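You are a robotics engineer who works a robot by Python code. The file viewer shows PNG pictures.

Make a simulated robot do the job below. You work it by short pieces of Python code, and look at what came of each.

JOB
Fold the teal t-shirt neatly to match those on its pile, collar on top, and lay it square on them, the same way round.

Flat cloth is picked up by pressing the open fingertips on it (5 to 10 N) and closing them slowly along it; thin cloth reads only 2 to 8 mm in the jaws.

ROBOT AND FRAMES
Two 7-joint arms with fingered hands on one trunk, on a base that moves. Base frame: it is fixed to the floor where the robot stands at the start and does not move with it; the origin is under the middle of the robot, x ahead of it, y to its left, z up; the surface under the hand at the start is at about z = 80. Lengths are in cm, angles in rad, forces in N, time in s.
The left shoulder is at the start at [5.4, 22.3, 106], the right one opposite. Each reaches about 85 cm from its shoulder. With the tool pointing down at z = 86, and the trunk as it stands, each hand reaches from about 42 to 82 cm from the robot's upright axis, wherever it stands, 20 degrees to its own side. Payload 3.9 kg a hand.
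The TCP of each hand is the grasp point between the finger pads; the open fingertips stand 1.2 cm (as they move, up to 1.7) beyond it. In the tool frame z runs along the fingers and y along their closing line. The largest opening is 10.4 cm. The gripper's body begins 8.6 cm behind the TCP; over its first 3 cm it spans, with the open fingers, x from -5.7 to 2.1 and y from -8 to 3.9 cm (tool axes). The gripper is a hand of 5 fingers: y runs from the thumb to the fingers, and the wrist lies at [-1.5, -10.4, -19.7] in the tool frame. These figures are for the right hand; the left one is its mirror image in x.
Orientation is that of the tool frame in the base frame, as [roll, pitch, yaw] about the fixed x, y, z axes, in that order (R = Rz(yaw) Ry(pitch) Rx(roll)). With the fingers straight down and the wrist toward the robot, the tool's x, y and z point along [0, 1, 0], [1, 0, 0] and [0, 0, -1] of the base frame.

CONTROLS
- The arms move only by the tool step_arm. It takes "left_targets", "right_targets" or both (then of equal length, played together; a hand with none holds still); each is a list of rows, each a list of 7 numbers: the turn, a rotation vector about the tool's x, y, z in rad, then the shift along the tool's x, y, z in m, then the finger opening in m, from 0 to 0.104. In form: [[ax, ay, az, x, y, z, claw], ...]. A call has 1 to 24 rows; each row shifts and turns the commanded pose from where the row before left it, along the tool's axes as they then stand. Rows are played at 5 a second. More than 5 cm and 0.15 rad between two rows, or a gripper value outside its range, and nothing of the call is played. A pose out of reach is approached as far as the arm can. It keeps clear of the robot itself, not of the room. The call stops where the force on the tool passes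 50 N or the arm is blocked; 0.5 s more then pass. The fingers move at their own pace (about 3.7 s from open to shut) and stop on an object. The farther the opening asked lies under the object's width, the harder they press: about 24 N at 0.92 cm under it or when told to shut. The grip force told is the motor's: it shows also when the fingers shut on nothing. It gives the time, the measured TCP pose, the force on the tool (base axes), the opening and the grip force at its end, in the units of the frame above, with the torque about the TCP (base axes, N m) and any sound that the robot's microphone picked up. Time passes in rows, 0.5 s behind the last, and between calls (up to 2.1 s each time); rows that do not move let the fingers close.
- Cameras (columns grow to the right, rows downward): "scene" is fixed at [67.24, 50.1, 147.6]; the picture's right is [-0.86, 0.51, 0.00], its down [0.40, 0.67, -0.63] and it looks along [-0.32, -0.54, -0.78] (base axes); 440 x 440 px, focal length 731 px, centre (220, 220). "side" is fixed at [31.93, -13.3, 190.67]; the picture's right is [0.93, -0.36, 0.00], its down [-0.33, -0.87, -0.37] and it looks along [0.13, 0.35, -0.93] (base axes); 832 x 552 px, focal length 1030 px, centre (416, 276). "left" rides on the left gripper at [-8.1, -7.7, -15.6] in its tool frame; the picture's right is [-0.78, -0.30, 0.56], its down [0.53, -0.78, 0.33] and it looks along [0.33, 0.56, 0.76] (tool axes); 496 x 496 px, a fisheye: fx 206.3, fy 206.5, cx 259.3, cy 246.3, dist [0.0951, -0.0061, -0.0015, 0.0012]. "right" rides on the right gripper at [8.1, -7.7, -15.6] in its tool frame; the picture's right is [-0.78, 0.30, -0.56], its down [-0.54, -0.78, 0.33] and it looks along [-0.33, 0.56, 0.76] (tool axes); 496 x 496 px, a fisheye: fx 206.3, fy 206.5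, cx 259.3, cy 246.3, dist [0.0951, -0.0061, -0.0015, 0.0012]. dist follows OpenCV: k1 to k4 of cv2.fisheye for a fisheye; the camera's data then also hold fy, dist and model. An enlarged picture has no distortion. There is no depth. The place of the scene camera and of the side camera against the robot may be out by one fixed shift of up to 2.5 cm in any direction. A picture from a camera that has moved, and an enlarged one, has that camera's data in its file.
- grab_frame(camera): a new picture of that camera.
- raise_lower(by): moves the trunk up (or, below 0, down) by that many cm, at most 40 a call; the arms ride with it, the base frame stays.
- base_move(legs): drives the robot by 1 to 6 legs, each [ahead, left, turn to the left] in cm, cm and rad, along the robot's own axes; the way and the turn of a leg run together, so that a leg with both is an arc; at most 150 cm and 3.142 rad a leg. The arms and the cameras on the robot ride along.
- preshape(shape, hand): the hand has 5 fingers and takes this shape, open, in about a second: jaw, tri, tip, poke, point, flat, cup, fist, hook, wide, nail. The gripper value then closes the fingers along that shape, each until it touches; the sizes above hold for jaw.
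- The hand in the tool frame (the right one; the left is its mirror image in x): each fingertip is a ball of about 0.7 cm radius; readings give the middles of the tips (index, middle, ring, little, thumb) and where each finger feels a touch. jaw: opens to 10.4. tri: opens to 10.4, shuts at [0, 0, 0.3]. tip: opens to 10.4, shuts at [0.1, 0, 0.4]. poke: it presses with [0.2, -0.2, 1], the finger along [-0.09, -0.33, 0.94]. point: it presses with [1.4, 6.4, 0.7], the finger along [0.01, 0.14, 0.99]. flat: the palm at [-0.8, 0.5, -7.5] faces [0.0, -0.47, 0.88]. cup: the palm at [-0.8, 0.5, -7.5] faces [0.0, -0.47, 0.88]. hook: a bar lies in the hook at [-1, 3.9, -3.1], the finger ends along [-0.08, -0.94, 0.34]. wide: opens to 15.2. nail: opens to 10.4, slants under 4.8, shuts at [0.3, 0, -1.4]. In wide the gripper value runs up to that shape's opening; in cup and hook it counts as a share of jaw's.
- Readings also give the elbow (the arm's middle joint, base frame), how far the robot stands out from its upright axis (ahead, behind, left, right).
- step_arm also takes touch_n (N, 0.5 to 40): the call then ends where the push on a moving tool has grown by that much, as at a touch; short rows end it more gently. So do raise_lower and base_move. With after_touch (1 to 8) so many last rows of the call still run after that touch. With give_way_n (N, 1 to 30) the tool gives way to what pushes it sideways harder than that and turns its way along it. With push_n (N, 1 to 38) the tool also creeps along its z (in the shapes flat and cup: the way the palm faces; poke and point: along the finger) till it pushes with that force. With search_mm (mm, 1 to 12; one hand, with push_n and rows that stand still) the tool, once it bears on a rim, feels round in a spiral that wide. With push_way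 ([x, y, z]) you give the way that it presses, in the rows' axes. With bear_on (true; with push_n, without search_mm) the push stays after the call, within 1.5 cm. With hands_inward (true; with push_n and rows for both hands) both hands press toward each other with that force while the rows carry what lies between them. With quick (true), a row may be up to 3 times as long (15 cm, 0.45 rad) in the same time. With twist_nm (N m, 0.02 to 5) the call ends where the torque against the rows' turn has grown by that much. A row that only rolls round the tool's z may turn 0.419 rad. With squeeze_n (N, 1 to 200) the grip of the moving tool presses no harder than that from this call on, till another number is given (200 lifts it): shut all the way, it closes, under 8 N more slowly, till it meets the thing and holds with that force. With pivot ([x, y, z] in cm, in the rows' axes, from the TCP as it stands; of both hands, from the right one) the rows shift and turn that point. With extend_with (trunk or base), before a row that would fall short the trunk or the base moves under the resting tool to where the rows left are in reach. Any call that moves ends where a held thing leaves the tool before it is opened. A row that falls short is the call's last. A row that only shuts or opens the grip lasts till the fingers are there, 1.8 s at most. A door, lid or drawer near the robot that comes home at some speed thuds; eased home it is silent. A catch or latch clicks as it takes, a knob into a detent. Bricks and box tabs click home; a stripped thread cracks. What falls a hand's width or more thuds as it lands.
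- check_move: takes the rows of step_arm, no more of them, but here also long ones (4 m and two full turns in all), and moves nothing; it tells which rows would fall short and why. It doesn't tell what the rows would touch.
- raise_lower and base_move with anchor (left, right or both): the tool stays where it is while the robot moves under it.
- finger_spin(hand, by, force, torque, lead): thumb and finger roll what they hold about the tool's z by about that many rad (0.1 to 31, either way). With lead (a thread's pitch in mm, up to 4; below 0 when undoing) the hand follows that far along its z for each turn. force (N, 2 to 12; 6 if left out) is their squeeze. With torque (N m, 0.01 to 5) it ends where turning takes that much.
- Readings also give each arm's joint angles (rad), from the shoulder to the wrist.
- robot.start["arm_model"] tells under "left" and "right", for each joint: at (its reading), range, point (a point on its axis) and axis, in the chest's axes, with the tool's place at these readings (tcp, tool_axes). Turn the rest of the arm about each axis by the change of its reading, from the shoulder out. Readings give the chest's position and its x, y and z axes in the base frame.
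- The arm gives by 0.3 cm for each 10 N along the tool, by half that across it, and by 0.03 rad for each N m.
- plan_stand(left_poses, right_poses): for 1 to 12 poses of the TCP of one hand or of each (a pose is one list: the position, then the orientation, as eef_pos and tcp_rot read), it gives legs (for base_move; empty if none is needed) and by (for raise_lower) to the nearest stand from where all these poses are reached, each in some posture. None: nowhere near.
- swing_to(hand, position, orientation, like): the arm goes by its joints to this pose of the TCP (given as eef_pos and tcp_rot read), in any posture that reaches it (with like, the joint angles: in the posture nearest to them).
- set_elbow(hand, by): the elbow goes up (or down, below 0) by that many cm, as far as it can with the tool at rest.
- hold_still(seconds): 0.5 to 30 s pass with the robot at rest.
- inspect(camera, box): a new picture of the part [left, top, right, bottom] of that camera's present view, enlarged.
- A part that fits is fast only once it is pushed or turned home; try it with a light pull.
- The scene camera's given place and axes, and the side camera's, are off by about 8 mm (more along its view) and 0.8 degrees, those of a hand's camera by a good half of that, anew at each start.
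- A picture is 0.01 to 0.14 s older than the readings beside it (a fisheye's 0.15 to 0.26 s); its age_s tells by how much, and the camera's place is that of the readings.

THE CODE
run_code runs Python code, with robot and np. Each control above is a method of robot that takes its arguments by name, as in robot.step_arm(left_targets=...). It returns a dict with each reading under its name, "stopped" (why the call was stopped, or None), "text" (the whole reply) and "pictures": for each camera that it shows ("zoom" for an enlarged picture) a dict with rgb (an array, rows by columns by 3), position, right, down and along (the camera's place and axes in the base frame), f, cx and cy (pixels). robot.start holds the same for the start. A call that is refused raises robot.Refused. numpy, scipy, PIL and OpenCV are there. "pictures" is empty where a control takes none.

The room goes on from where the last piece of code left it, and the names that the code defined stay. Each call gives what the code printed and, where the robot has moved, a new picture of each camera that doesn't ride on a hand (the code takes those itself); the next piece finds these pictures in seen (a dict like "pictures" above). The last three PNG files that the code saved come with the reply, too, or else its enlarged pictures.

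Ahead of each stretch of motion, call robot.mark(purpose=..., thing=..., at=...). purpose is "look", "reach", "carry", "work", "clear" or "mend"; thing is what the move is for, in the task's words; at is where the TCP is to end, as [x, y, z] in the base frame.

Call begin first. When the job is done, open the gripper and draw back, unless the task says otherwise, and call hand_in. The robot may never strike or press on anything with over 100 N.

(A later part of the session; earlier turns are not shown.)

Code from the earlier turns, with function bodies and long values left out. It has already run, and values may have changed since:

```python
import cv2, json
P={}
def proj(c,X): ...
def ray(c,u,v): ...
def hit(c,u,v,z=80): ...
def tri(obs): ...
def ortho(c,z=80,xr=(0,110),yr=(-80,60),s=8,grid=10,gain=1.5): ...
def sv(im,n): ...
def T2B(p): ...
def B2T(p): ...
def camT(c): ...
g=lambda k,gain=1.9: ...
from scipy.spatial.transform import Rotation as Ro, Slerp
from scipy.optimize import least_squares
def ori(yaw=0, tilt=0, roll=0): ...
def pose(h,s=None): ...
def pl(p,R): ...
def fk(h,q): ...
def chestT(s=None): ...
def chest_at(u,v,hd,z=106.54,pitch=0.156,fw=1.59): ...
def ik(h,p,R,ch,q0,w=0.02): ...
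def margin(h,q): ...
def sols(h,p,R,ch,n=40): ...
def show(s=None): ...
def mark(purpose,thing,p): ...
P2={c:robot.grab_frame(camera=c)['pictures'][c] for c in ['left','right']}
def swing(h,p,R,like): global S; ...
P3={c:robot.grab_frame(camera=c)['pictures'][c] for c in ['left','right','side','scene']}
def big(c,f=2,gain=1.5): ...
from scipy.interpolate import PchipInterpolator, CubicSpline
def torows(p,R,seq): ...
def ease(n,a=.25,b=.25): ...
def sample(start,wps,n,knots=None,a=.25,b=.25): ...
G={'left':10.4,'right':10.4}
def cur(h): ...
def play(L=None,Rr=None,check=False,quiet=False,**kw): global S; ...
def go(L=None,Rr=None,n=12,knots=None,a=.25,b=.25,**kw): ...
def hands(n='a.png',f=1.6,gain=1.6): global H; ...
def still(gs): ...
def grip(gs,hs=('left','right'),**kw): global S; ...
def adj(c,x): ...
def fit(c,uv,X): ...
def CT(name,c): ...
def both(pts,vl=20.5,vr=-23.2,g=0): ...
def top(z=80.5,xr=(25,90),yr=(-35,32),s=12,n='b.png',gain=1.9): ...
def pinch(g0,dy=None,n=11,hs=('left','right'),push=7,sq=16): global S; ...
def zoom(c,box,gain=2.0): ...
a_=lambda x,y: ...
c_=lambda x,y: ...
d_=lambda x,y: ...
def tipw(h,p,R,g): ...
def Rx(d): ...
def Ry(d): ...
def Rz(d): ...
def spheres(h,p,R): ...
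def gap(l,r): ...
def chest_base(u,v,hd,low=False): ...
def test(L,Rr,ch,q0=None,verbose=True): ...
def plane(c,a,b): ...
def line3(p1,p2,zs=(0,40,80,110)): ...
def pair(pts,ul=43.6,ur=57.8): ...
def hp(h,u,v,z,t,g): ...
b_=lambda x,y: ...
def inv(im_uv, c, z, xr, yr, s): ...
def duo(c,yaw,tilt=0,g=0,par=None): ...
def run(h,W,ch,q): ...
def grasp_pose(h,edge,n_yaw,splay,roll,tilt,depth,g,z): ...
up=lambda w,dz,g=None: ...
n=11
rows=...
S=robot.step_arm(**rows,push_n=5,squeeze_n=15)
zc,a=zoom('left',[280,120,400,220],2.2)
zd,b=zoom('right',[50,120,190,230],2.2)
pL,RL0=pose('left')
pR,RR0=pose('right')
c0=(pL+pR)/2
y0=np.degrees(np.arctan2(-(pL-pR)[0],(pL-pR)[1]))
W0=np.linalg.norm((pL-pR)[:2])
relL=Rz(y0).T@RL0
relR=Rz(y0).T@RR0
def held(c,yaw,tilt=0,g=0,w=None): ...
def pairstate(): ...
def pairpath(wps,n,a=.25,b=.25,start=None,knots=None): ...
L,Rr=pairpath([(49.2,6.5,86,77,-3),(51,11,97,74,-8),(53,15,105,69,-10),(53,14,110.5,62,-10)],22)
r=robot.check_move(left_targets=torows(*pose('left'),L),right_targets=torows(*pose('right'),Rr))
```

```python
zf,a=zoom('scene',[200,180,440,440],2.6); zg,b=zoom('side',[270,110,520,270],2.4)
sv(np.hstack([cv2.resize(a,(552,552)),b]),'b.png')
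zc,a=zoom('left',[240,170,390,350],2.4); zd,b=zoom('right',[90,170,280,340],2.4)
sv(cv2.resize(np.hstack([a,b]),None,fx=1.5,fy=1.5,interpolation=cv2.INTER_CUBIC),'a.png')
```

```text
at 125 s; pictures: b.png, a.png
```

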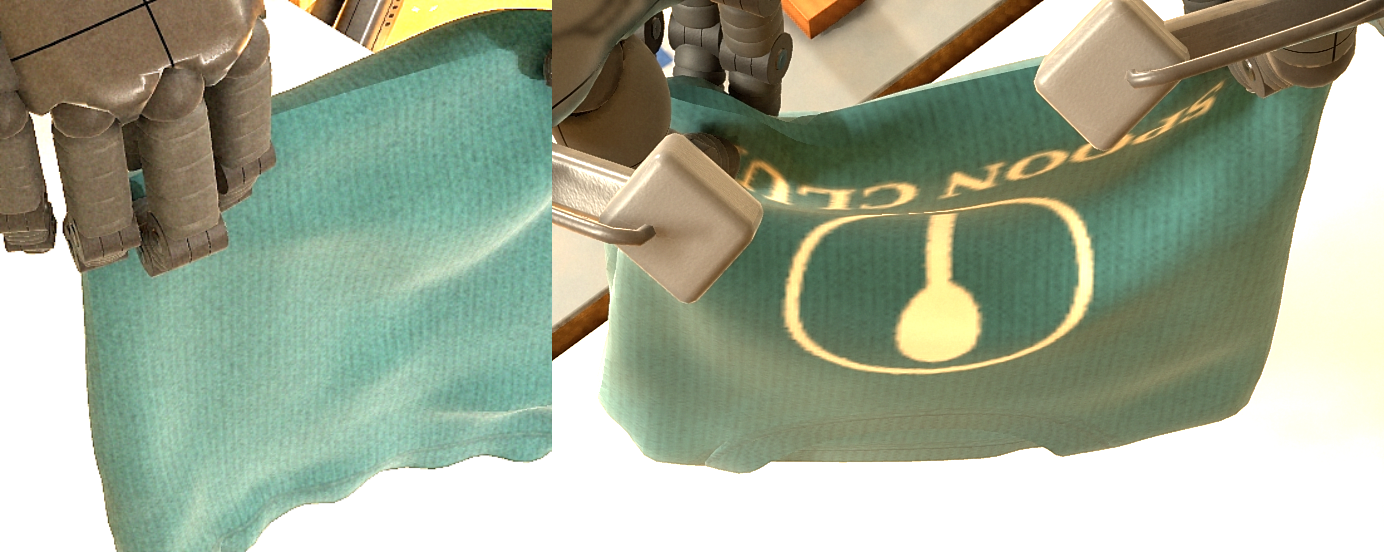

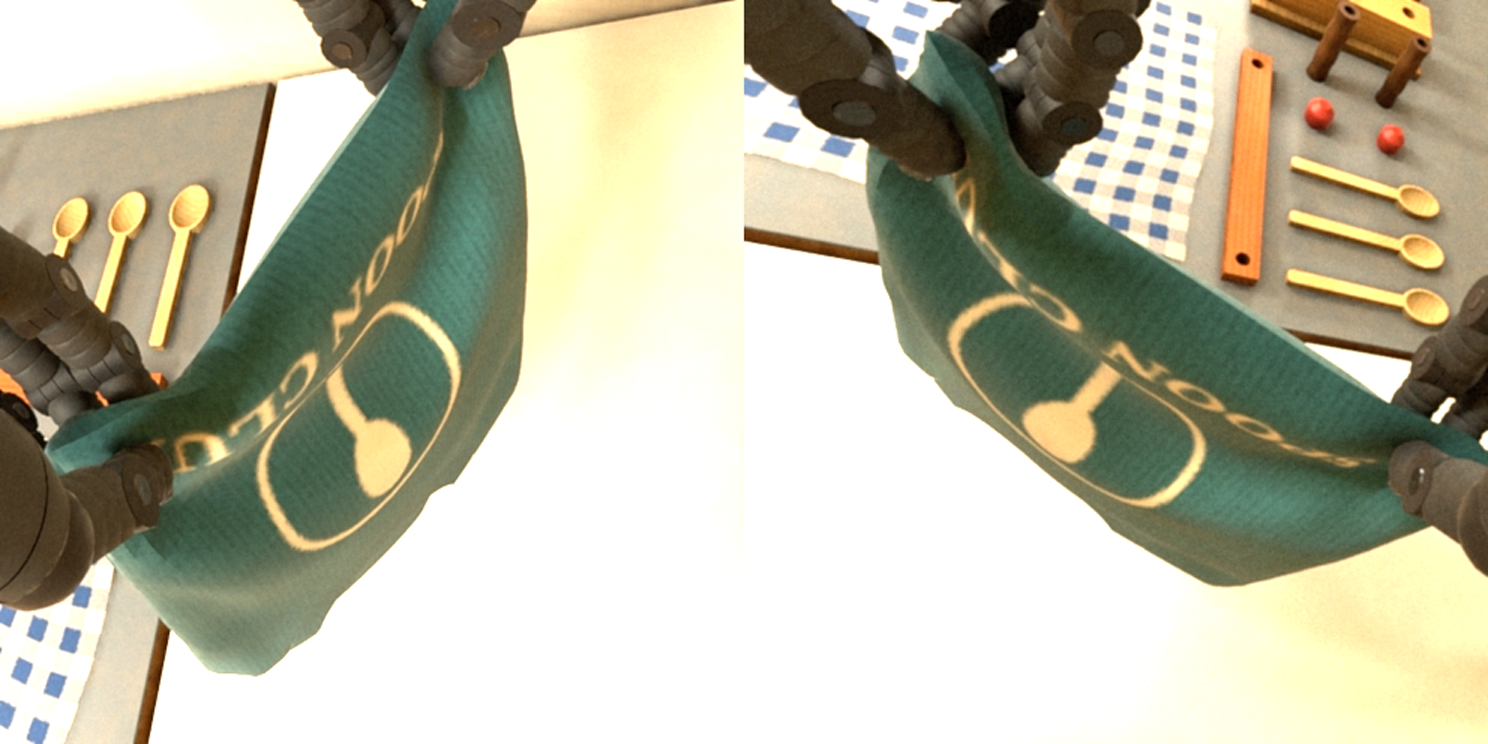

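```python
C=camT(zc);D=camT(zd);B=CT('scene',zf);E=CT('side',zg)
st=pairstate(); print(st)
def inpair(X): return Rz(st[3]).T@(np.array(X)-st[:3])
e_=lambda x,y:(E,x-552,y)
for n,o in [('shoulder L',[e_(655,461),c_(257,674)]),('collar L',[e_(748,471),c_(318,630)]),('collar R',[e_(1063,455),c_(453,483),d_(1113,528)]),('shoulder R',[e_(1245,408),c_(518,385),d_(1228,585)]),('bowl',[e_(938,322),c_(382,458),d_(1060,432)])]:
    X,r=tri(o); print(n,X,inpair(X),r)
for px in [(330,503),(420,467),(530,460),(245,548)]:
    print([inpair(hit(B,px[0]*440/552,px[1]*440/552,z)) for z in (88,89.5,91)])
```

```text
[ 53.02  14.2  110.22  61.99 -10.49  14.43]
shoulder L [42.87 19.73 90.37] [  0.12  11.55 -19.85] [0.22, 0.22]
collar L [45.11 17.46 90.1 ] [ -0.84   8.51 -20.12] [0.02, 0.02]
collar R [53.69 12.32 87.31] [ -1.35  -1.48 -22.91] [0.16, 0.2, 0.05]
shoulder R [59.59  9.53 87.15] [ -1.04  -8.   -23.07] [0.33, 0.51, 0.51]
bowl [ 50.16  13.4  100.4 ] [-2.05  2.15 -9.82] [0.13, 0.15, 0.04]
[array([  2.98,  -0.43, -22.21]), array([  3.5 ,  -0.9 , -20.71]), array([  4.02,  -1.37, -19.21])]
[array([  2.91,   3.72, -22.21]), array([  3.44,   3.14, -20.71]), array([  3.96,   2.57, -19.21])]
[array([  4.27,   8.08, -22.21]), array([  4.76,   7.4 , -20.71]), array([  5.25,   6.71, -19.21])]
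[array([  3.44,  -4.41, -22.21]), array([  3.95,  -4.78, -20.71]), array([  4.46,  -5.15, -19.21])]
at 125 s; pictures: none, as the robot has not moved
```

```python
YP=-6.0
def test_lay(b,low,t0=-15,tend=-30,verbose=False):
    wps=[(56,-12,110.5,27,-10),(44,-30,110,8,-10),(33.5,-43,106,YP,t0),(42,-43.4,105,YP,t0-3),(49,-43.8,100,YP,-22),(56,-44.1,92.5,YP,tend+3),(59.3,-44.2,87.5,YP,tend),(62,-44.3,91,YP,tend)]
    o=[held(w[:3],w[3],w[4]) for w in wps]; ch=chest_base(*b,low)
    a=run('left',[x[0] for x in o],ch,np.array(S['left_joint angles'])); c=run('right',[x[1] for x in o],ch,np.array(S['right_joint angles']))
    print(b,low,t0,tend,'errL',np.array([x[0] for x in a]).round(1),'errR',np.array([x[0] for x in c]).round(1),'elv',np.array([x[2][1] for x in c]).round(0))
    if verbose:
        for x in a: print('  L',x[4],x[2])
        for x in c: print('  R',x[4],x[2],x[3])
for b in [(11.5,2,-25),(13,0,-25),(13,0,-20),(13,-3,-25),(15,0,-25),(15,2,-25)]:
    test_lay(b,False); test_lay(b,True)
test_lay((14,0,-25),False,verbose=True)
```

```text
(11.5, 2, -25) False -15 -30 errL [0. 0. 0. 0. 0. 0. 0. 0.] errR [0.  0.  0.  0.  0.  0.  0.  0.6] elv [-42. -52. -51. -52. -51. -48. -43. -38.]
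(11.5, 2, -25) True -15 -30 errL [0. 0. 0. 0. 0. 0. 0. 0.] errR [0. 0. 0. 0. 0. 0. 0. 0.] elv [-42. -53. -52. -53. -53. -50. -48. -45.]
(13, 0, -25) False -15 -30 errL [0. 0. 0. 0. 0. 0. 0. 0.] errR [0. 0. 0. 0. 0. 0. 0. 0.] elv [-44. -54. -52. -54. -54. -51. -47. -45.]
(13, 0, -25) True -15 -30 errL [0. 0. 0. 0. 0. 0. 0. 0.] errR [0. 0. 0. 0. 0. 0. 0. 0.] elv [-44. -55. -54. -55. -55. -53. -51. -49.]
(13, 0, -20) False -15 -30 errL [0. 0. 0. 0. 0. 0. 0. 0.] errR [0. 0. 0. 0. 0. 0. 0. 0.] elv [-46. -55. -52. -54. -55. -52. -50. -48.]
(13, 0, -20) True -15 -30 errL [0. 0. 0. 0. 0. 0. 0. 0.] errR [0. 0. 0. 0. 0. 0. 0. 0.] elv [-45. -55. -54. -56. -56. -54. -53. -51.]
(13, -3, -25) False -15 -30 errL [0. 0. 0. 0. 0. 0. 0. 0.] errR [0. 0. 0. 0. 0. 0. 0. 0.] elv [-46. -57. -55. -57. -57. -54. -51. -49.]
(13, -3, -25) True -15 -30 errL [0. 0. 0. 0. 0. 0. 0. 0.] errR [0. 0. 0. 0. 0. 0. 0. 0.] elv [-46. -57. -57. -58. -58. -56. -54. -52.]
(15, 0, -25) False -15 -30 errL [0. 0. 0. 0. 0. 0. 0. 0.] errR [0. 0. 0. 0. 0. 0. 0. 0.] elv [-45. -54. -51. -54. -54. -52. -49. -47.]
(15, 0, -25) True -15 -30 errL [0. 0. 0. 0. 0. 0. 0. 0.] errR [0. 0. 0. 0. 0. 0. 0. 0.] elv [-45. -55. -53. -55. -55. -54. -52. -51.]
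(15, 2, -25) False -15 -30 errL [0. 0. 0. 0. 0. 0. 0. 0.] errR [0. 0. 0. 0. 0. 0. 0. 0.] elv [-44. -52. -49. -52. -52. -50. -47. -44.]
(15, 2, -25) True -15 -30 errL [0. 0. 0. 0. 0. 0. 0. 0.] errR [0. 0. 0. 0. 0. 0. 0. 0.] elv [-44. -53. -51. -53. -53. -52. -50. -48.]
(14, 0, -25) False -15 -30 errL [0. 0. 0. 0. 0. 0. 0. 0.] errR [0. 0. 0. 0. 0. 0. 0. 0.] elv [-45. -54. -52. -54. -54. -51. -48. -46.]
  L [ 2.18  0.71 -1.64  2.39  1.34 -1.65  2.07] [ 54.    27.58 130.67]
  L [ 2.13  0.15 -1.59  2.09  1.29 -1.53  2.06] [ 52.69   9.78 132.65]
  L [ 2.01 -0.21 -1.6   1.71  1.23 -1.33  1.9 ] [ 48.19  -1.37 128.84]
  L [ 1.93 -0.07 -1.64  1.61  1.24 -1.21  1.69] [ 51.88   2.09 126.49]
  L [ 1.79  0.   -1.7   1.47  1.24 -1.07  1.5 ] [ 54.06   3.75 122.17]
  L [ 1.61  0.02 -1.72  1.19  1.32 -0.92  1.21] [ 54.69   3.97 116.22]
  L [ 1.49 -0.02 -1.7   0.97  1.4  -0.86  0.99] [ 53.83   2.98 112.4 ]
  L [ 1.53 -0.04 -1.64  0.86  1.48 -0.91  0.86] [ 53.71   2.46 113.81]
  R [ 1.66  0.42 -1.22  1.6   1.57 -1.24  0.21] [ 29.44 -44.96 118.61] [ 51.37 -27.13 129.53]
  R [ 1.61  1.12 -1.14  2.    1.65 -1.27  0.27] [  9.14 -54.1  117.32] [ 34.7  -42.8  129.03]
  R [ 1.56  1.59 -1.2   2.01  1.77 -1.25  0.05] [ -5.92 -51.68 117.24] [ 23.07 -53.35 125.92]
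  R [ 1.57  1.29 -1.24  1.79  1.66 -1.3   0.12] [  3.56 -54.05 116.79] [ 32.62 -53.86 125.38]
  R [ 1.53  1.05 -1.31  1.55  1.58 -1.26  0.09] [ 11.23 -53.87 115.55] [ 41.05 -54.41 120.9 ]
  R [ 1.46  0.78 -1.37  1.17  1.55 -1.21 -0.02] [ 19.82 -51.25 113.1 ] [ 49.89 -54.9  113.92]
  R [ 1.41  0.59 -1.39  0.87  1.56 -1.19 -0.15] [ 24.89 -48.15 111.23] [ 54.31 -55.12 109.15]
  R [ 1.49  0.47 -1.38  0.67  1.57 -1.25 -0.22] [ 28.16 -45.95 113.15] [ 57.02 -55.22 112.65]
at 125 s; pictures: none, as the robot has not moved
```

```python
sc=CT('scene',P['scene']); r0=camT(P['right']); r2=camT(P2['right']); r3=camT(P3['right'])
zs=(0,40,80,117)
print('board edge A'); line3(plane(sc,(140,0),(150,85)),plane(r0,(229,392),(405,456)),zs)
print('board edge A (r2)'); line3(plane(sc,(140,0),(150,85)),plane(r2,(215,423),(309,491)),zs)
print('board edge B'); line3(plane(sc,(188,0),(193,108)),plane(r0,(228,418),(310,485)),zs)
print('wall seam',[hit(sc,248,138,0),hit(sc,395,27,0)])
print('leg foot',hit(sc,322,183,0),hit(sc,349,160,0),hit(r0,187,478,0))
print('leg'); line3(plane(sc,(293,0),(321,180)),plane(r0,(188,480),(203,494)),zs)
print('leg2'); line3(plane(sc,(308,0),(323,180)),plane(r0,(188,457),(225,493)),zs)
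sv(big(P['right'],2.4,1.8)[850:,350:1100],'a.png')
```

```text
board edge A
   z 0 [  8.38 -52.84]
   z 40 [  7.17 -55.19]
   z 80 [  5.96 -57.53]
   z 117 [  4.84 -59.7 ]
board edge A (r2)
   z 0 [  6.41 -55.08]
   z 40 [  6.19 -56.3 ]
   z 80 [  5.96 -57.52]
   z 117 [  5.76 -58.65]
board edge B
   z 0 [75.29 21.9 ]
   z 40 [1240.02 1144.5 ]
   z 80 [2404.76 2267.1 ]
   z 117 [3482.15 3305.5 ]
wall seam [array([-36.18, -64.46,   0.  ]), array([-107.19,  -60.55,    0.  ])]
leg foot [-36.03 -38.55   0.  ] [-47.82 -37.89   0.  ] [-50.06 -39.73   0.  ]
leg
   z 0 [14.37  7.47]
   z 40 [26.92  7.48]
   z 80 [39.47  7.49]
   z 117 [51.08  7.49]
leg2
   z 0 [-63.8  -60.88]
   z 40 [-27.79 -39.94]
   z 80 [  8.22 -19.01]
   z 117 [41.53  0.35]
at 125 s; pictures: a.png
```

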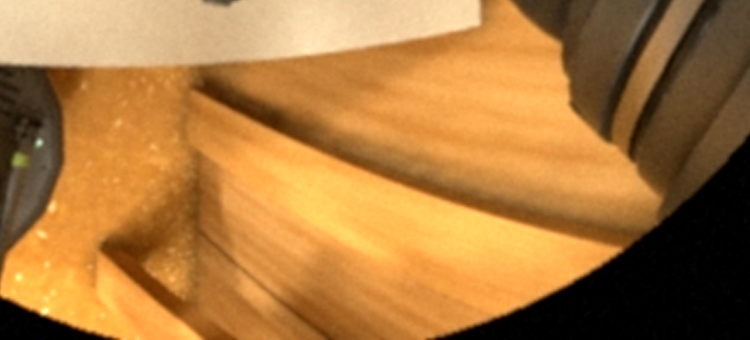

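```python
def ik_el(h,p,R,ch,q0,ez):
    cp,cR=ch; pp=cR.T@(np.array(p)-cp); RR=cR.T@R
    def f(q):
        a,b,pts=fk(h,q); return np.r_[a-pp,20*Ro.from_matrix(b.T@RR).as_rotvec(),(cR@pts[3]+cp)[2]-ez]
    return least_squares(f,q0).x
for b in [(13,1,-25),(13,1,-28)]:
  ch=chest_base(*b)
  wps=[(57,-13,110.2,27,-10),(50,-22,110,17,-10),(44,-31,110,8,-10),(38,-39,108,0,-12),(33.5,-43,106,YP,-15),(42,-43.4,105,YP,-18),(49,-43.8,100,YP,-22),(56,-44.1,92.5,YP,-27),(59.3,-44.2,87.5,YP,-30),(61,-44.3,91,YP,-30)]
  o=[held(w[:3],w[3],w[4]) for w in wps]
  for ez in (130,134):
    q=ik_el('right',o[0][1][0],o[0][1][1],ch,np.array(S['right_joint angles']),ez)
    c=run('right',[x[1] for x in o],ch,q); print(b,ez)
    for x in c: print('  R %.1f'%x[0],x[4],x[2])
```

```text
(13, 1, -25) 130
  R 0.0 [ 2.09  0.42 -1.87  1.49  2.1  -0.83 -0.03] [ 25.78 -42.64 130.  ]
  R 0.0 [ 2.22  0.78 -1.98  1.81  1.98 -0.82  0.12] [ 15.32 -48.82 129.89]
  R 0.0 [ 2.31  1.1  -2.03  1.93  1.92 -0.94  0.11] [  5.56 -51.71 126.42]
  R 0.0 [ 2.36  1.38 -2.05  1.95  1.85 -1.1   0.04] [ -1.95 -51.96 121.25]
  R 0.0 [ 2.38  1.55 -2.04  1.96  1.78 -1.23  0.02] [ -5.99 -51.04 117.62]
  R 0.0 [ 2.22  1.24 -2.05  1.73  1.84 -1.08  0.04] [  2.45 -52.44 122.88]
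  R 0.0 [ 2.03  0.99 -2.05  1.48  1.91 -0.98 -0.  ] [ 10.96 -52.03 123.56]
  R 0.0 [ 1.78  0.71 -2.01  1.08  2.   -0.97 -0.14] [ 20.74 -49.34 120.07]
  R 0.0 [ 1.62  0.51 -1.96  0.74  2.07 -1.01 -0.28] [ 26.27 -45.94 116.07]
  R 0.0 [ 1.65  0.44 -1.94  0.6   2.09 -1.11 -0.32] [ 28.06 -44.4  117.08]
(13, 1, -25) 134
  R 0.0 [ 2.24  0.36 -2.11  1.49  2.37 -0.7  -0.17] [ 25.07 -40.39 134.  ]
  R 0.0 [ 2.44  0.67 -2.3   1.81  2.27 -0.64 -0.05] [ 14.8  -45.81 135.29]
  R 0.0 [ 2.63  0.97 -2.47  1.93  2.15 -0.74 -0.02] [  5.06 -49.14 132.45]
  R 0.0 [ 2.76  1.3  -2.54  1.95  1.95 -0.98 -0.01] [ -2.52 -51.06 124.91]
  R 0.0 [ 2.83  1.54 -2.5   1.96  1.79 -1.22  0.02] [ -6.1  -50.98 118.04]
  R 0.0 [ 2.49  1.16 -2.42  1.73  1.97 -0.96 -0.01] [  2.43 -51.5  126.55]
  R 0.0 [ 2.21  0.92 -2.34  1.48  2.09 -0.86 -0.07] [ 11.61 -50.9  127.17]
  R 0.0 [ 1.89  0.65 -2.25  1.08  2.21 -0.88 -0.21] [ 21.6  -48.45 122.65]
  R 0.0 [ 1.69  0.48 -2.18  0.74  2.29 -0.95 -0.33] [ 26.94 -45.37 117.76]
  R 0.0 [ 1.71  0.41 -2.16  0.6   2.31 -1.05 -0.36] [ 28.51 -43.9  118.45]
(13, 1, -28) 130
  R 0.0 [ 2.07  0.35 -1.86  1.44  2.14 -0.83 -0.07] [ 25.27 -41.67 130.  ]
  R 0.0 [ 2.2   0.7  -1.97  1.76  2.03 -0.8   0.08] [ 14.93 -47.88 130.46]
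  R 0.0 [ 2.3   1.02 -2.04  1.88  1.96 -0.9   0.07] [  5.26 -50.87 127.67]
  R 0.0 [ 2.35  1.29 -2.08  1.91  1.89 -1.04  0.01] [ -2.3  -51.4  123.09]
  R 0.0 [ 2.37  1.45 -2.09  1.93  1.82 -1.16  0.01] [ -6.47 -50.72 119.68]
  R 0.0 [ 2.21  1.15 -2.08  1.69  1.89 -1.04  0.01] [  2.4  -51.8  124.31]
  R 0.0 [ 2.02  0.9  -2.06  1.42  1.96 -0.96 -0.04] [ 11.1  -51.22 124.26]
  R 0.0 [ 1.77  0.61 -2.01  1.    2.05 -0.97 -0.19] [ 20.97 -48.21 120.  ]
  R 0.0 [ 1.6   0.39 -1.96  0.6   2.12 -1.05 -0.35] [ 26.79 -44.1  115.43]
  R 0.0 [ 1.62  0.3  -1.94  0.41  2.14 -1.16 -0.41] [ 29.04 -41.85 116.13]
(13, 1, -28) 134
  R 0.0 [ 2.22  0.29 -2.1   1.44  2.43 -0.7  -0.23] [ 24.62 -39.32 134.  ]
  R 0.0 [ 2.42  0.59 -2.29  1.76  2.34 -0.62 -0.12] [ 14.55 -44.67 135.81]
  R 0.0 [ 2.59  0.88 -2.46  1.88  2.24 -0.69 -0.1 ] [  5.07 -47.86 133.94]
  R 0.0 [ 2.7   1.18 -2.54  1.91  2.04 -0.89 -0.07] [ -2.62 -50.01 127.73]
  R 0.0 [ 2.77  1.4  -2.54  1.93  1.88 -1.09 -0.02] [ -6.82 -50.28 121.96]
  R 0.0 [ 2.45  1.06 -2.42  1.69  2.05 -0.9  -0.06] [  2.63 -50.58 128.31]
  R 0.0 [ 2.17  0.82 -2.34  1.42  2.16 -0.84 -0.12] [ 11.88 -49.96 127.79]
  R 0.0 [ 1.86  0.56 -2.24  1.    2.27 -0.89 -0.25] [ 21.8  -47.31 122.39]
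  R 0.0 [ 1.66  0.37 -2.18  0.6   2.34 -1.   -0.39] [ 27.34 -43.62 116.79]
  R 0.0 [ 1.66  0.28 -2.16  0.41  2.37 -1.12 -0.44] [ 29.33 -41.53 116.98]
at 125 s; pictures: none, as the robot has not moved
```

```python
for b in [(14,5,-27),(16,5,-27),(16,5,-22),(15,4,-24),(17,5,-25)]:
    test_lay(b,False); test_lay(b,True)
sc2=CT('scene',seen['scene'])
for px in [(400,125),(385,85),(355,50),(439,140)]:
    print(px,[hit(sc2,*px,z).round(0) for z in (80,90,100)])
print(chestT())
z,a=zoom('scene',[300,0,440,220],3.0); sv(cv2.resize(a,None,fx=1.5,fy=1.5),'a.png')
```

```text
(14, 5, -27) False -15 -30 errL [0. 0. 0. 0. 0. 0. 0. 0.] errR [0.  0.  0.  0.  0.  0.  0.  0.9] elv [-41. -49. -47. -49. -48. -45. -39. -36.]
(14, 5, -27) True -15 -30 errL [0. 0. 0. 0. 0. 0. 0. 0.] errR [0. 0. 0. 0. 0. 0. 0. 0.] elv [-41. -50. -49. -50. -50. -48. -45. -42.]
(16, 5, -27) False -15 -30 errL [0. 0. 0. 0. 0. 0. 0. 0.] errR [0. 0. 0. 0. 0. 0. 0. 0.] elv [-42. -49. -46. -49. -49. -46. -42. -39.]
(16, 5, -27) True -15 -30 errL [0. 0. 0. 0. 0. 0. 0. 0.] errR [0. 0. 0. 0. 0. 0. 0. 0.] elv [-42. -50. -48. -50. -50. -49. -47. -45.]
(16, 5, -22) False -15 -30 errL [0.  0.  1.  0.  0.  0.  0.  0.2] errR [0. 0. 0. 0. 0. 0. 0. 0.] elv [-44. -49. -46. -49. -49. -48. -45. -43.]
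(16, 5, -22) True -15 -30 errL [0.  0.  0.6 0.  0.  0.  0.  0. ] errR [0. 0. 0. 0. 0. 0. 0. 0.] elv [-43. -51. -48. -50. -51. -50. -48. -47.]
(15, 4, -24) False -15 -30 errL [0. 0. 0. 0. 0. 0. 0. 0.] errR [0. 0. 0. 0. 0. 0. 0. 0.] elv [-43. -50. -47. -50. -50. -48. -44. -42.]
(15, 4, -24) True -15 -30 errL [0. 0. 0. 0. 0. 0. 0. 0.] errR [0. 0. 0. 0. 0. 0. 0. 0.] elv [-43. -51. -50. -51. -51. -50. -48. -46.]
(17, 5, -25) False -15 -30 errL [0.  0.  0.4 0.  0.  0.  0.  0. ] errR [0. 0. 0. 0. 0. 0. 0. 0.] elv [-43. -49. -46. -49. -49. -47. -44. -42.]
(17, 5, -25) True -15 -30 errL [0. 0. 0. 0. 0. 0. 0. 0.] errR [0. 0. 0. 0. 0. 0. 0. 0.] elv [-43. -50. -48. -50. -50. -49. -48. -46.]
(400, 125) [array([12., -2., 80.]), array([23.,  2., 90.]), array([ 33.,   7., 100.])]
(385, 85) [array([ 7., -8., 80.]), array([18., -3., 90.]), array([ 29.,   2., 100.])]
(355, 50) [array([  3., -15.,  80.]), array([15., -9., 90.]), array([ 26.,  -3., 100.])]
(439, 140) [array([11.,  4., 80.]), array([22.,  7., 90.]), array([ 32.,  10., 100.])]
(array([  6.61,   0.19, 116.66]), array([[ 0.98, -0.17,  0.05],
       [ 0.17,  0.99,  0.01],
       [-0.05, -0.  ,  1.  ]]))
at 125 s; pictures: a.png
```

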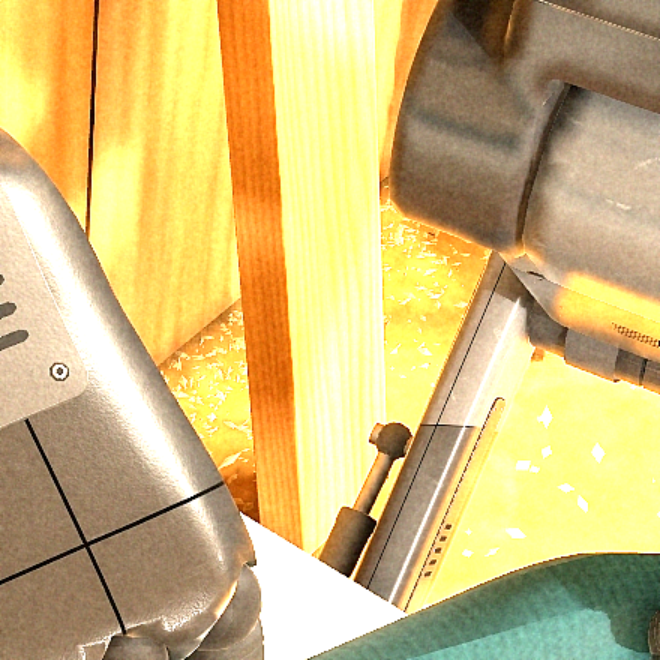

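```python
sdn=CT('side',robot.grab_frame(camera='side')['pictures']['side'])
for px in [(112,462),(100,492),(45,400),(85,500)]:
    print(px,[hit(sdn,*px,z).round(1) for z in (75,82,90,100,120)])
sv(np.clip(sdn['rgb'][300:,:420]*2.6,0,255).astype(np.uint8).repeat(2,0).repeat(2,1),'a.png')
sv(np.clip(P['side']['rgb'][220:,:420]*2.6,0,255).astype(np.uint8).repeat(2,0).repeat(2,1),'b.png')
```

```text
(112, 462) [array([13.1, 18.7, 75. ]), array([13.9, 16.2, 82. ]), array([14.8, 13.3, 90. ]), array([ 16. ,   9.8, 100. ]), array([ 18.2,   2.7, 120. ])]
(100, 492) [array([10.2, 16.7, 75. ]), array([11.2, 14.3, 82. ]), array([12.3, 11.6, 90. ]), array([ 13.7,   8.3, 100. ]), array([ 16.5,   1.5, 120. ])]
(45, 400) [array([11.2, 29.7, 75. ]), array([12.1, 26.5, 82. ]), array([13.1, 22.9, 90. ]), array([ 14.4,  18.4, 100. ]), array([ 17. ,   9.4, 120. ])]
(85, 500) [array([ 8.5, 17. , 75. ]), array([ 9.5, 14.7, 82. ]), array([10.8, 11.9, 90. ]), array([ 12.3,   8.5, 100. ]), array([ 15.4,   1.7, 120. ])]
at 125 s; pictures: a.png, b.png
```

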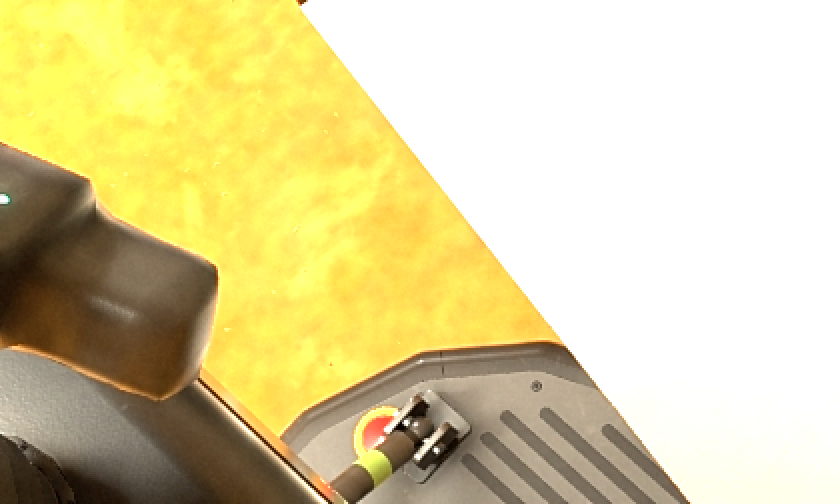

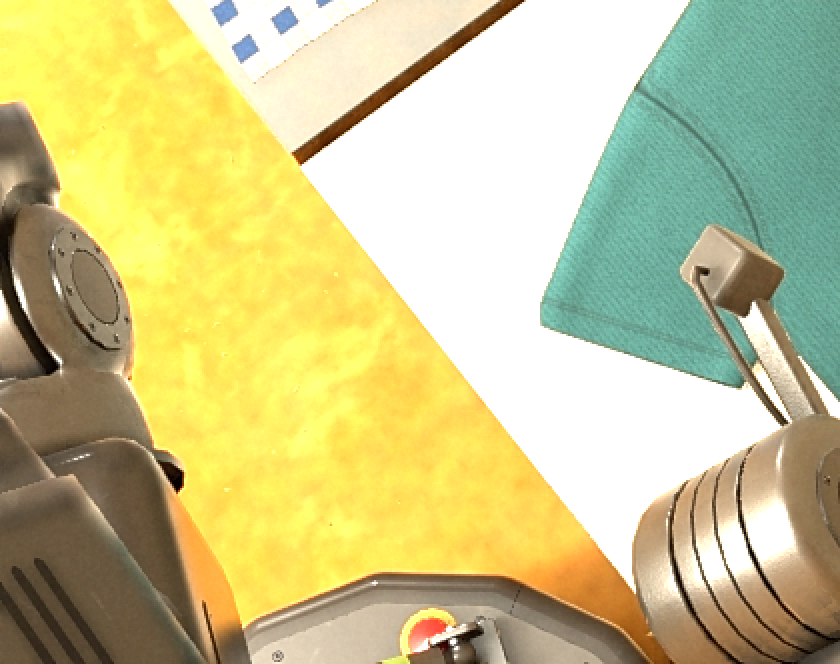

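```python
def inrobot(c,u,v,hd):
    d=dict(c); Rm=Rz(hd).T; d['position']=Rm@(c['position']-[u,v,0])
    for k in ['right','down','along']: d[k]=Rm@c[k]
    return d
s1=CT('scene',P3['scene']); s2=CT('scene',robot.grab_frame(camera='scene')['pictures']['scene'])
sv(np.hstack([np.clip(c['rgb'][:220,300:]*3.0,0,255).astype(np.uint8).repeat(4,0).repeat(4,1) for c in (s1,s2)]),'a.png')
a=inrobot(s1,1.84,-0.73,0.25); b=inrobot(s2,8.12,0.17,9.76)
print(tri([(a,377,35),(b,352,60)]))
```

```text
(array([ -1.43, -12.51,  82.38]), [0.46, 0.46])
at 125 s; pictures: a.png
```

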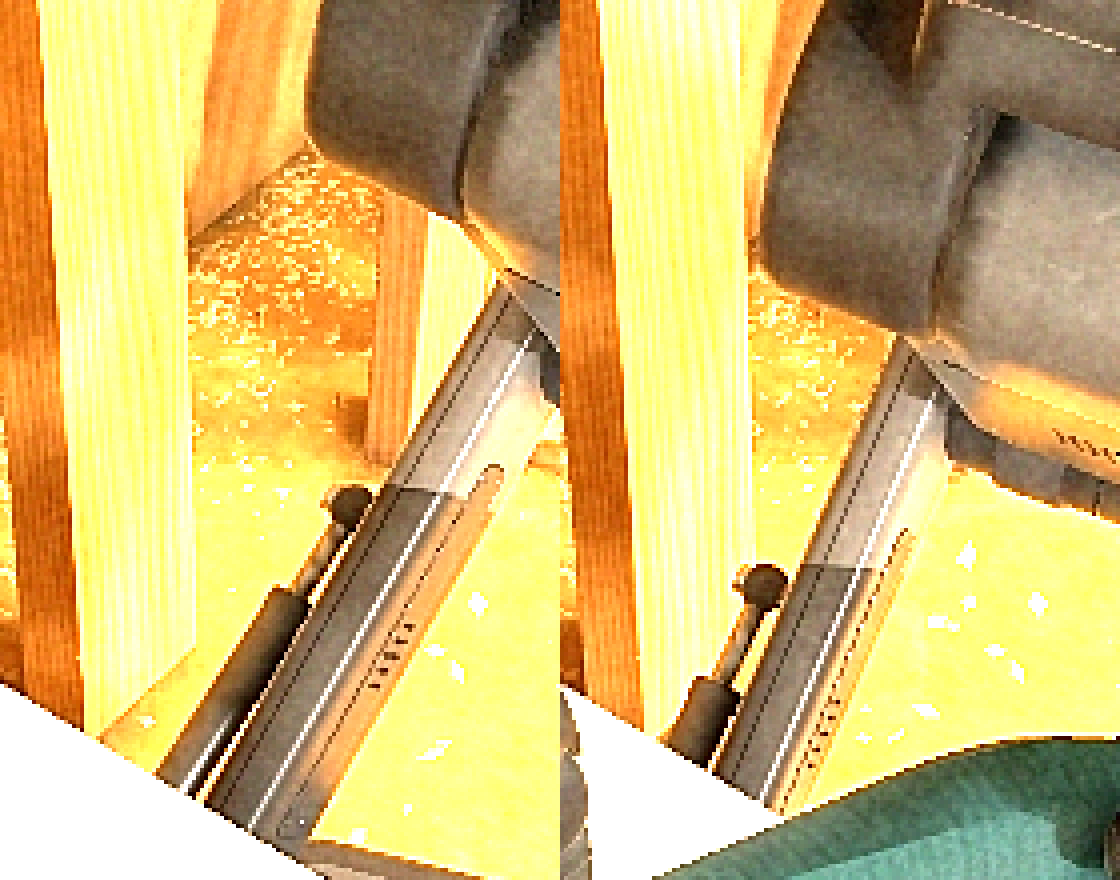

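```python
mark('carry','teal t-shirt (folded) to the pile',[60,-36.5,87.5])
S=robot.base_move(legs=[[6.4,4.7,-0.589]]); show(); print(B2T(list(S['robot x, y, heading'][:2])+[0]),np.degrees(S['robot x, y, heading'][2])-19,S['stands out'],pairstate())
hands(gain=1.7)
```

```text
t 131.2 stopped stopped in leg 1: the robot was blocked (the scanner: something stands in the base's way); the commanded pose is now the measured one
left [ 55.75   0.55 110.21] z [ 0.1  -0.18 -0.98] y [0.99 0.04 0.1 ] F [ 0.75 -1.21 -0.4 ] w 1.03 g 14.8 q [ 2.15  0.67 -1.67  2.28  1.29 -1.61  2.01] el [ 51.19  34.41 130.1 ]
right [ 63.7  -11.52 110.2 ] z [-0.02  0.09 -1.  ] y [0.78 0.63 0.04] F [-0.51  0.07 -0.4 ] w 0.92 g 14.7 q [ 1.66  0.4  -1.22  1.45  1.6  -1.25  0.07] el [ 34.41 -38.29 118.5 ]
[13.78  4.    0.  ] -18.942704220486917 [59.0, 38.0, 48.0, 41.0] [ 59.72  -5.48 110.2   33.39 -10.49  14.45]
at 131 s; pictures: scene, side, a.png
```

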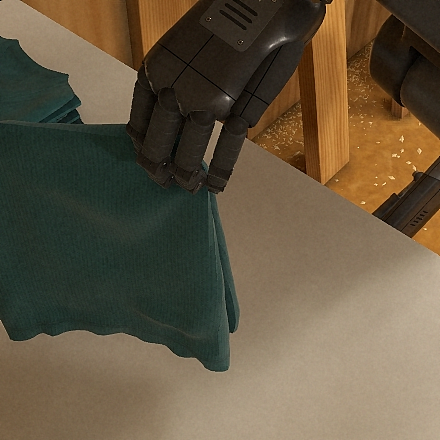

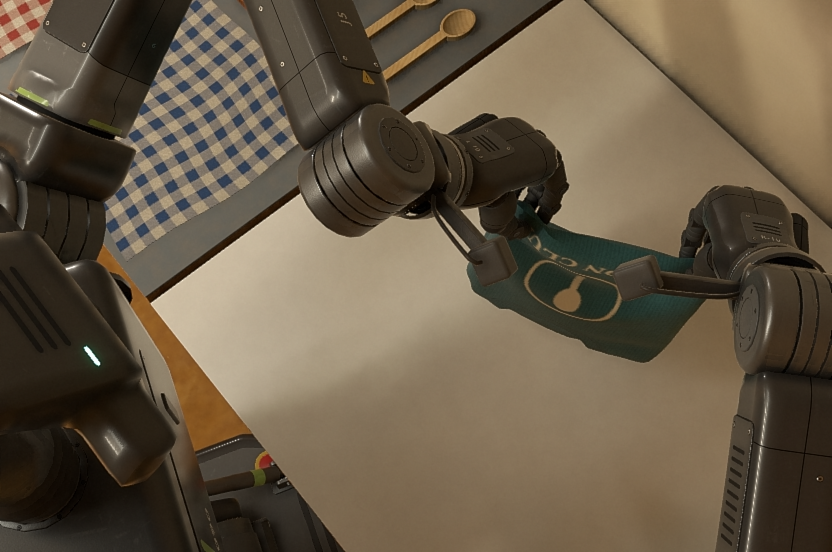

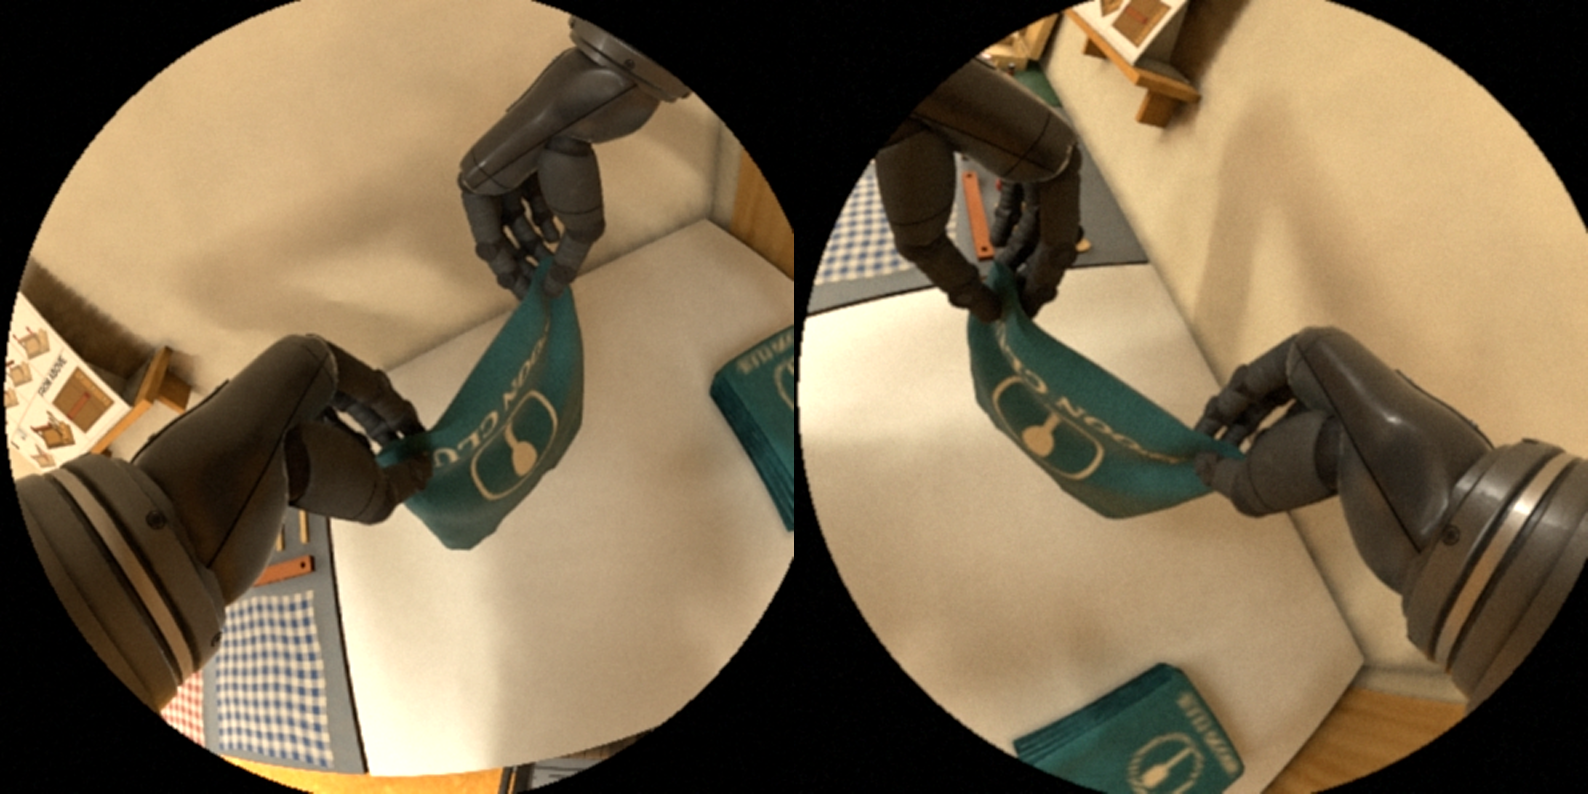

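```python
print(S['text'][:400])
for u0,t0 in [(33.5,-15),(35,-15),(37,-15),(35,-25)]:
    wps=[(50,-22,110,17,-10),(42,-34,109,4,-12),(u0,-43,106,YP,t0),(42,-43.4,105,YP,t0-3),(49,-43.8,100,YP,-25),(56,-44.1,92.5,YP,-28),(59.3,-44.2,87.5,YP,-30),(61,-44.3,91,YP,-25)]
    o=[held(w[:3],w[3],w[4]) for w in wps]; ch=chestT()
    a=run('left',[x[0] for x in o],ch,np.array(S['left_joint angles'])); c=run('right',[x[1] for x in o],ch,np.array(S['right_joint angles']))
    print(u0,t0,np.array([x[0] for x in a]).round(1),np.array([x[0] for x in c]).round(1),np.array([x[2][1] for x in c]).round(0),a[2][4],a[-2][4],c[-2][4])
    r=robot.check_move(left_targets=torows(*pose('left'),[x[0] for x in o]),right_targets=torows(*pose('right'),[x[1] for x in o])); print(r['text'].split('left fingertips')[0])
```

```text
time_s: 131.2
left_eef_pos: [52.53, 18.67, 110.21]
left_tcp_rot: [3.044, 0.188, 1.926]
left_wrist_force: [1.1, -0.9, -0.4]
left_ft_torque: [0.07, 0.09, 0.07]
left_gripper_width: 1.03
left_grasp_force: 14.8
left_shape: jaw
left_fingertips: [[-0.59, 1.23, 0.28], [1.06, 1.19, 0.27], [2.7, 0.71, 0.0], [4.28, 1.05, -1.19], [-0.24, -0.7, 0.1]]
left_joint angles: [2.147, 0.665, -1.669, 2.278, 1.286, -1.6
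33.5 -15 [0.  0.  0.6 0.  0.  0.  0.7 0.4] [0. 0. 0. 0. 0. 0. 0. 0.] [-49. -51. -48. -51. -51. -49. -46. -46.] [ 1.97 -0.37 -1.57  1.49  1.21 -1.26  1.74] [ 1.43 -0.37 -1.57  0.48  1.45 -0.87  0.68] [ 1.4   0.75 -1.37  0.84  1.6  -1.19 -0.23]
left hand would fall short: row 7 (row 7: joint 2 at its end (1 is at the shoulder); short by 1.1 cm and 0.0 rad; the last pose is in reach with the trunk moved by -5.0 cm; with extend_with the robot looks for a place from which the rows are in reach)

35 -15 [0.  0.  0.1 0.  0.  0.  0.7 0.4] [0. 0. 0. 0. 0. 0. 0. 0.] [-49. -51. -48. -51. -51. -49. -46. -46.] [ 1.96 -0.37 -1.57  1.45  1.22 -1.27  1.7 ] [ 1.43 -0.37 -1.57  0.48  1.45 -0.87  0.68] [ 1.4   0.75 -1.36  0.84  1.59 -1.2  -0.23]
left hand would fall short: row 7 (row 7: joint 2 at its end (1 is at the shoulder); short by 1.1 cm and 0.0 rad; the last pose is in reach with the trunk moved by -5.0 cm; with extend_with the robot looks for a place from which the rows are in reach)

37 -15 [0.  0.  0.  0.  0.  0.  0.7 0.4] [0. 0. 0. 0. 0. 0. 0. 0.] [-49. -51. -49. -51. -51. -48. -46. -46.] [ 1.97 -0.35 -1.6   1.43  1.24 -1.23  1.66] [ 1.43 -0.37 -1.57  0.48  1.45 -0.87  0.68] [ 1.39  0.75 -1.35  0.84  1.59 -1.2  -0.23]
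left hand would fall short: row 7 (row 7: joint 2 at its end (1 is at the shoulder); short by 1.1 cm and 0.0 rad; the last pose is in reach with the trunk moved by -5.0 cm; with extend_with the robot looks for a place from which the rows are in reach)

35 -25 [0.  0.  0.  0.  0.  0.  0.7 0.4] [0. 0. 0. 0. 0. 0. 0. 0.] [-49. -51. -50. -51. -51. -48. -46. -46.] [ 1.9  -0.34 -1.53  1.39  1.34 -1.23  1.63] [ 1.43 -0.37 -1.57  0.48  1.45 -0.87  0.68] [ 1.37  0.74 -1.31  0.84  1.56 -1.22 -0.23]
left hand would fall short: row 7 (row 7: joint 2 at its end (1 is at the shoulder); short by 1.1 cm and 0.0 rad; the last pose is in reach with the trunk moved by -5.0 cm; with extend_with the robot looks for a place from which the rows are in reach)
at 131 s; pictures: scene, side
```

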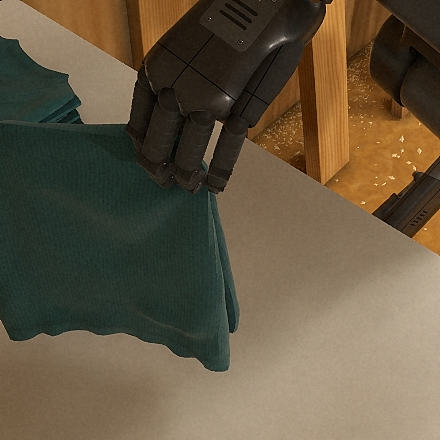

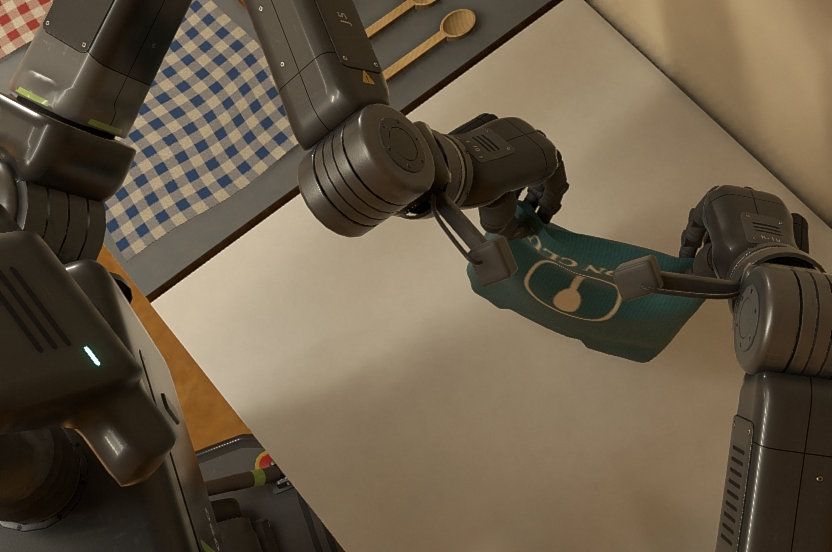

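```python
S=robot.raise_lower(by=-6,anchor='both'); show(); print(chestT()[0],pairstate())
wps=[(50,-22,110,17,-10),(42,-34,109,4,-12),(34,-43,106,YP,-20),(42,-43.4,105,YP,-22),(49,-43.8,100,YP,-25),(56,-44.1,92.5,YP,-28),(59.3,-44.2,87.5,YP,-30),(62,-44.3,89,YP,-30)]
o=[held(w[:3],w[3],w[4]) for w in wps]; ch=chestT()
a=run('left',[x[0] for x in o],ch,np.array(S['left_joint angles'])); c=run('right',[x[1] for x in o],ch,np.array(S['right_joint angles']))
print(np.array([x[0] for x in a]).round(1),np.array([x[0] for x in c]).round(1),[x[2].round(0) for x in c],a[2][4],a[-2][4],c[-2][4])
r=robot.check_move(left_targets=torows(*pose('left'),[x[0] for x in o]),right_targets=torows(*pose('right'),[x[1] for x in o])); print(r['text'].split('left fingertips')[0])
```

```text
t 132.8 stopped None
left [ 55.72   0.58 110.29] z [ 0.1  -0.18 -0.98] y [0.99 0.04 0.1 ] F [ 0.97 -0.86 -0.5 ] w 1.03 g 15.0 q [ 2.31  0.67 -1.54  2.21  1.46 -1.7   1.93] el [ 51.19  34.41 126.2 ]
right [ 63.67 -11.48 110.31] z [-0.02  0.09 -1.  ] y [0.78 0.63 0.04] F [-0.44 -0.06  0.4 ] w 0.92 g 14.7 q [ 1.82  0.37 -1.15  1.42  1.65 -1.36  0.12] el [ 36.06 -38.12 115.4 ]
[ 13.92   3.87 110.54] [ 59.69  -5.45 110.3   33.42 -10.38  14.45]
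[0.  0.  0.  0.  0.  0.  0.  0.3] [0. 0. 0. 0. 0. 0. 0. 0.] [array([ 21., -50., 113.]), array([  8., -51., 112.]), array([ -0., -50., 111.]), array([  8., -51., 111.]), array([ 14., -51., 111.]), array([ 21., -50., 109.]), array([ 25., -48., 107.]), array([ 28., -46., 108.])] [ 2.14 -0.37 -1.46  1.39  1.42 -1.31  1.65] [ 1.61 -0.32 -1.57  0.64  1.48 -0.98  0.8 ] [ 1.51  0.83 -1.28  1.01  1.54 -1.33 -0.13]
left hand would fall short: row 3 (row 3: the arm would meet the robot's body; short by 1.8 cm and 0.035 rad; the last pose is in reach with the trunk moved by -5.0 cm; with extend_with the robot looks for a place from which the rows are in reach)
at 133 s; pictures: scene, side
```

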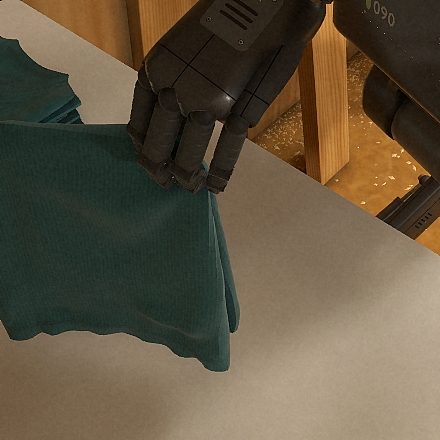

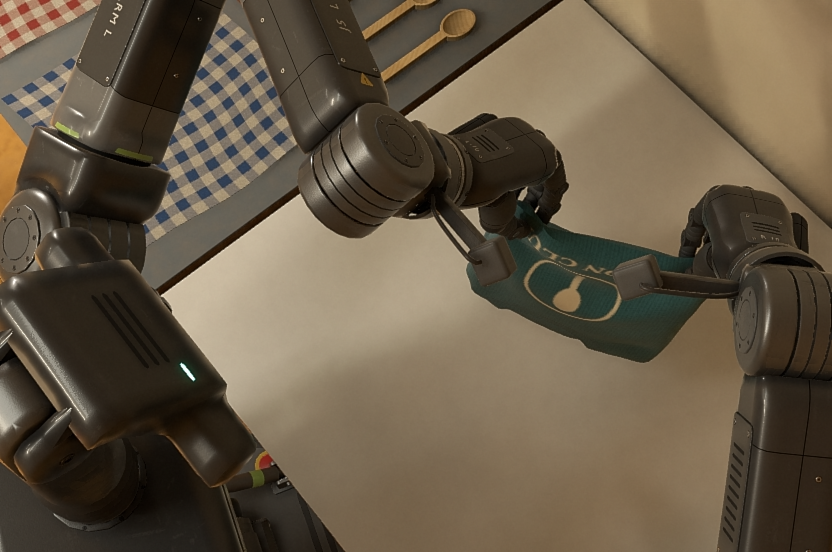

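```python
def chk(L,Rr):
    k=int(np.ceil(len(L)/24)); idx=list(range(len(L)-1,-1,-k))[::-1]
    r=robot.check_move(left_targets=torows(*pose('left'),[L[i] for i in idx]),right_targets=torows(*pose('right'),[Rr[i] for i in idx])); t=r['text'].split('left fingertips')[0].strip(); return t
for u0,z0,t0,y in [(35,106,-25,YP),(35,106,-35,YP),(36,106,-30,YP),(37,106,-30,YP),(38,106,-25,YP),(35,106,-30,0),(35,106,-30,-10)]:
    wps=[(50,-22,110,17,-12),(41,-35,109,4,-20),(u0,-43,z0,y,t0),(43,-43.4,105,YP,-28),(49,-43.8,100,YP,-28),(56,-44.1,92.5,YP,-30),(59.3,-44.2,87.5,YP,-30)]
    L,Rr=pairpath(wps,24,.05,.05); c=run('right',Rr[::2],chestT(),np.array(S['right_joint angles']))
    print(u0,z0,t0,y,chk(L,Rr)[:150],min(x[2][1] for x in c).round(1),min(x[1] for x in c))
```

```text
35 106 -25 -6.0 every row is in reach -51.4 0.3055297170061808
35 106 -35 -6.0 every row is in reach -51.4 0.13901300958438223
36 106 -30 -6.0 every row is in reach -51.4 0.22634345089181473
37 106 -30 -6.0 every row is in reach -51.4 0.22655200825688326
38 106 -25 -6.0 every row is in reach -51.4 0.31618348954144415
35 106 -30 0 every row is in reach -51.4 0.22228632303892004
35 106 -30 -10 every row is in reach -51.4 0.23263658200340487
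at 133 s; pictures: scene, side
```

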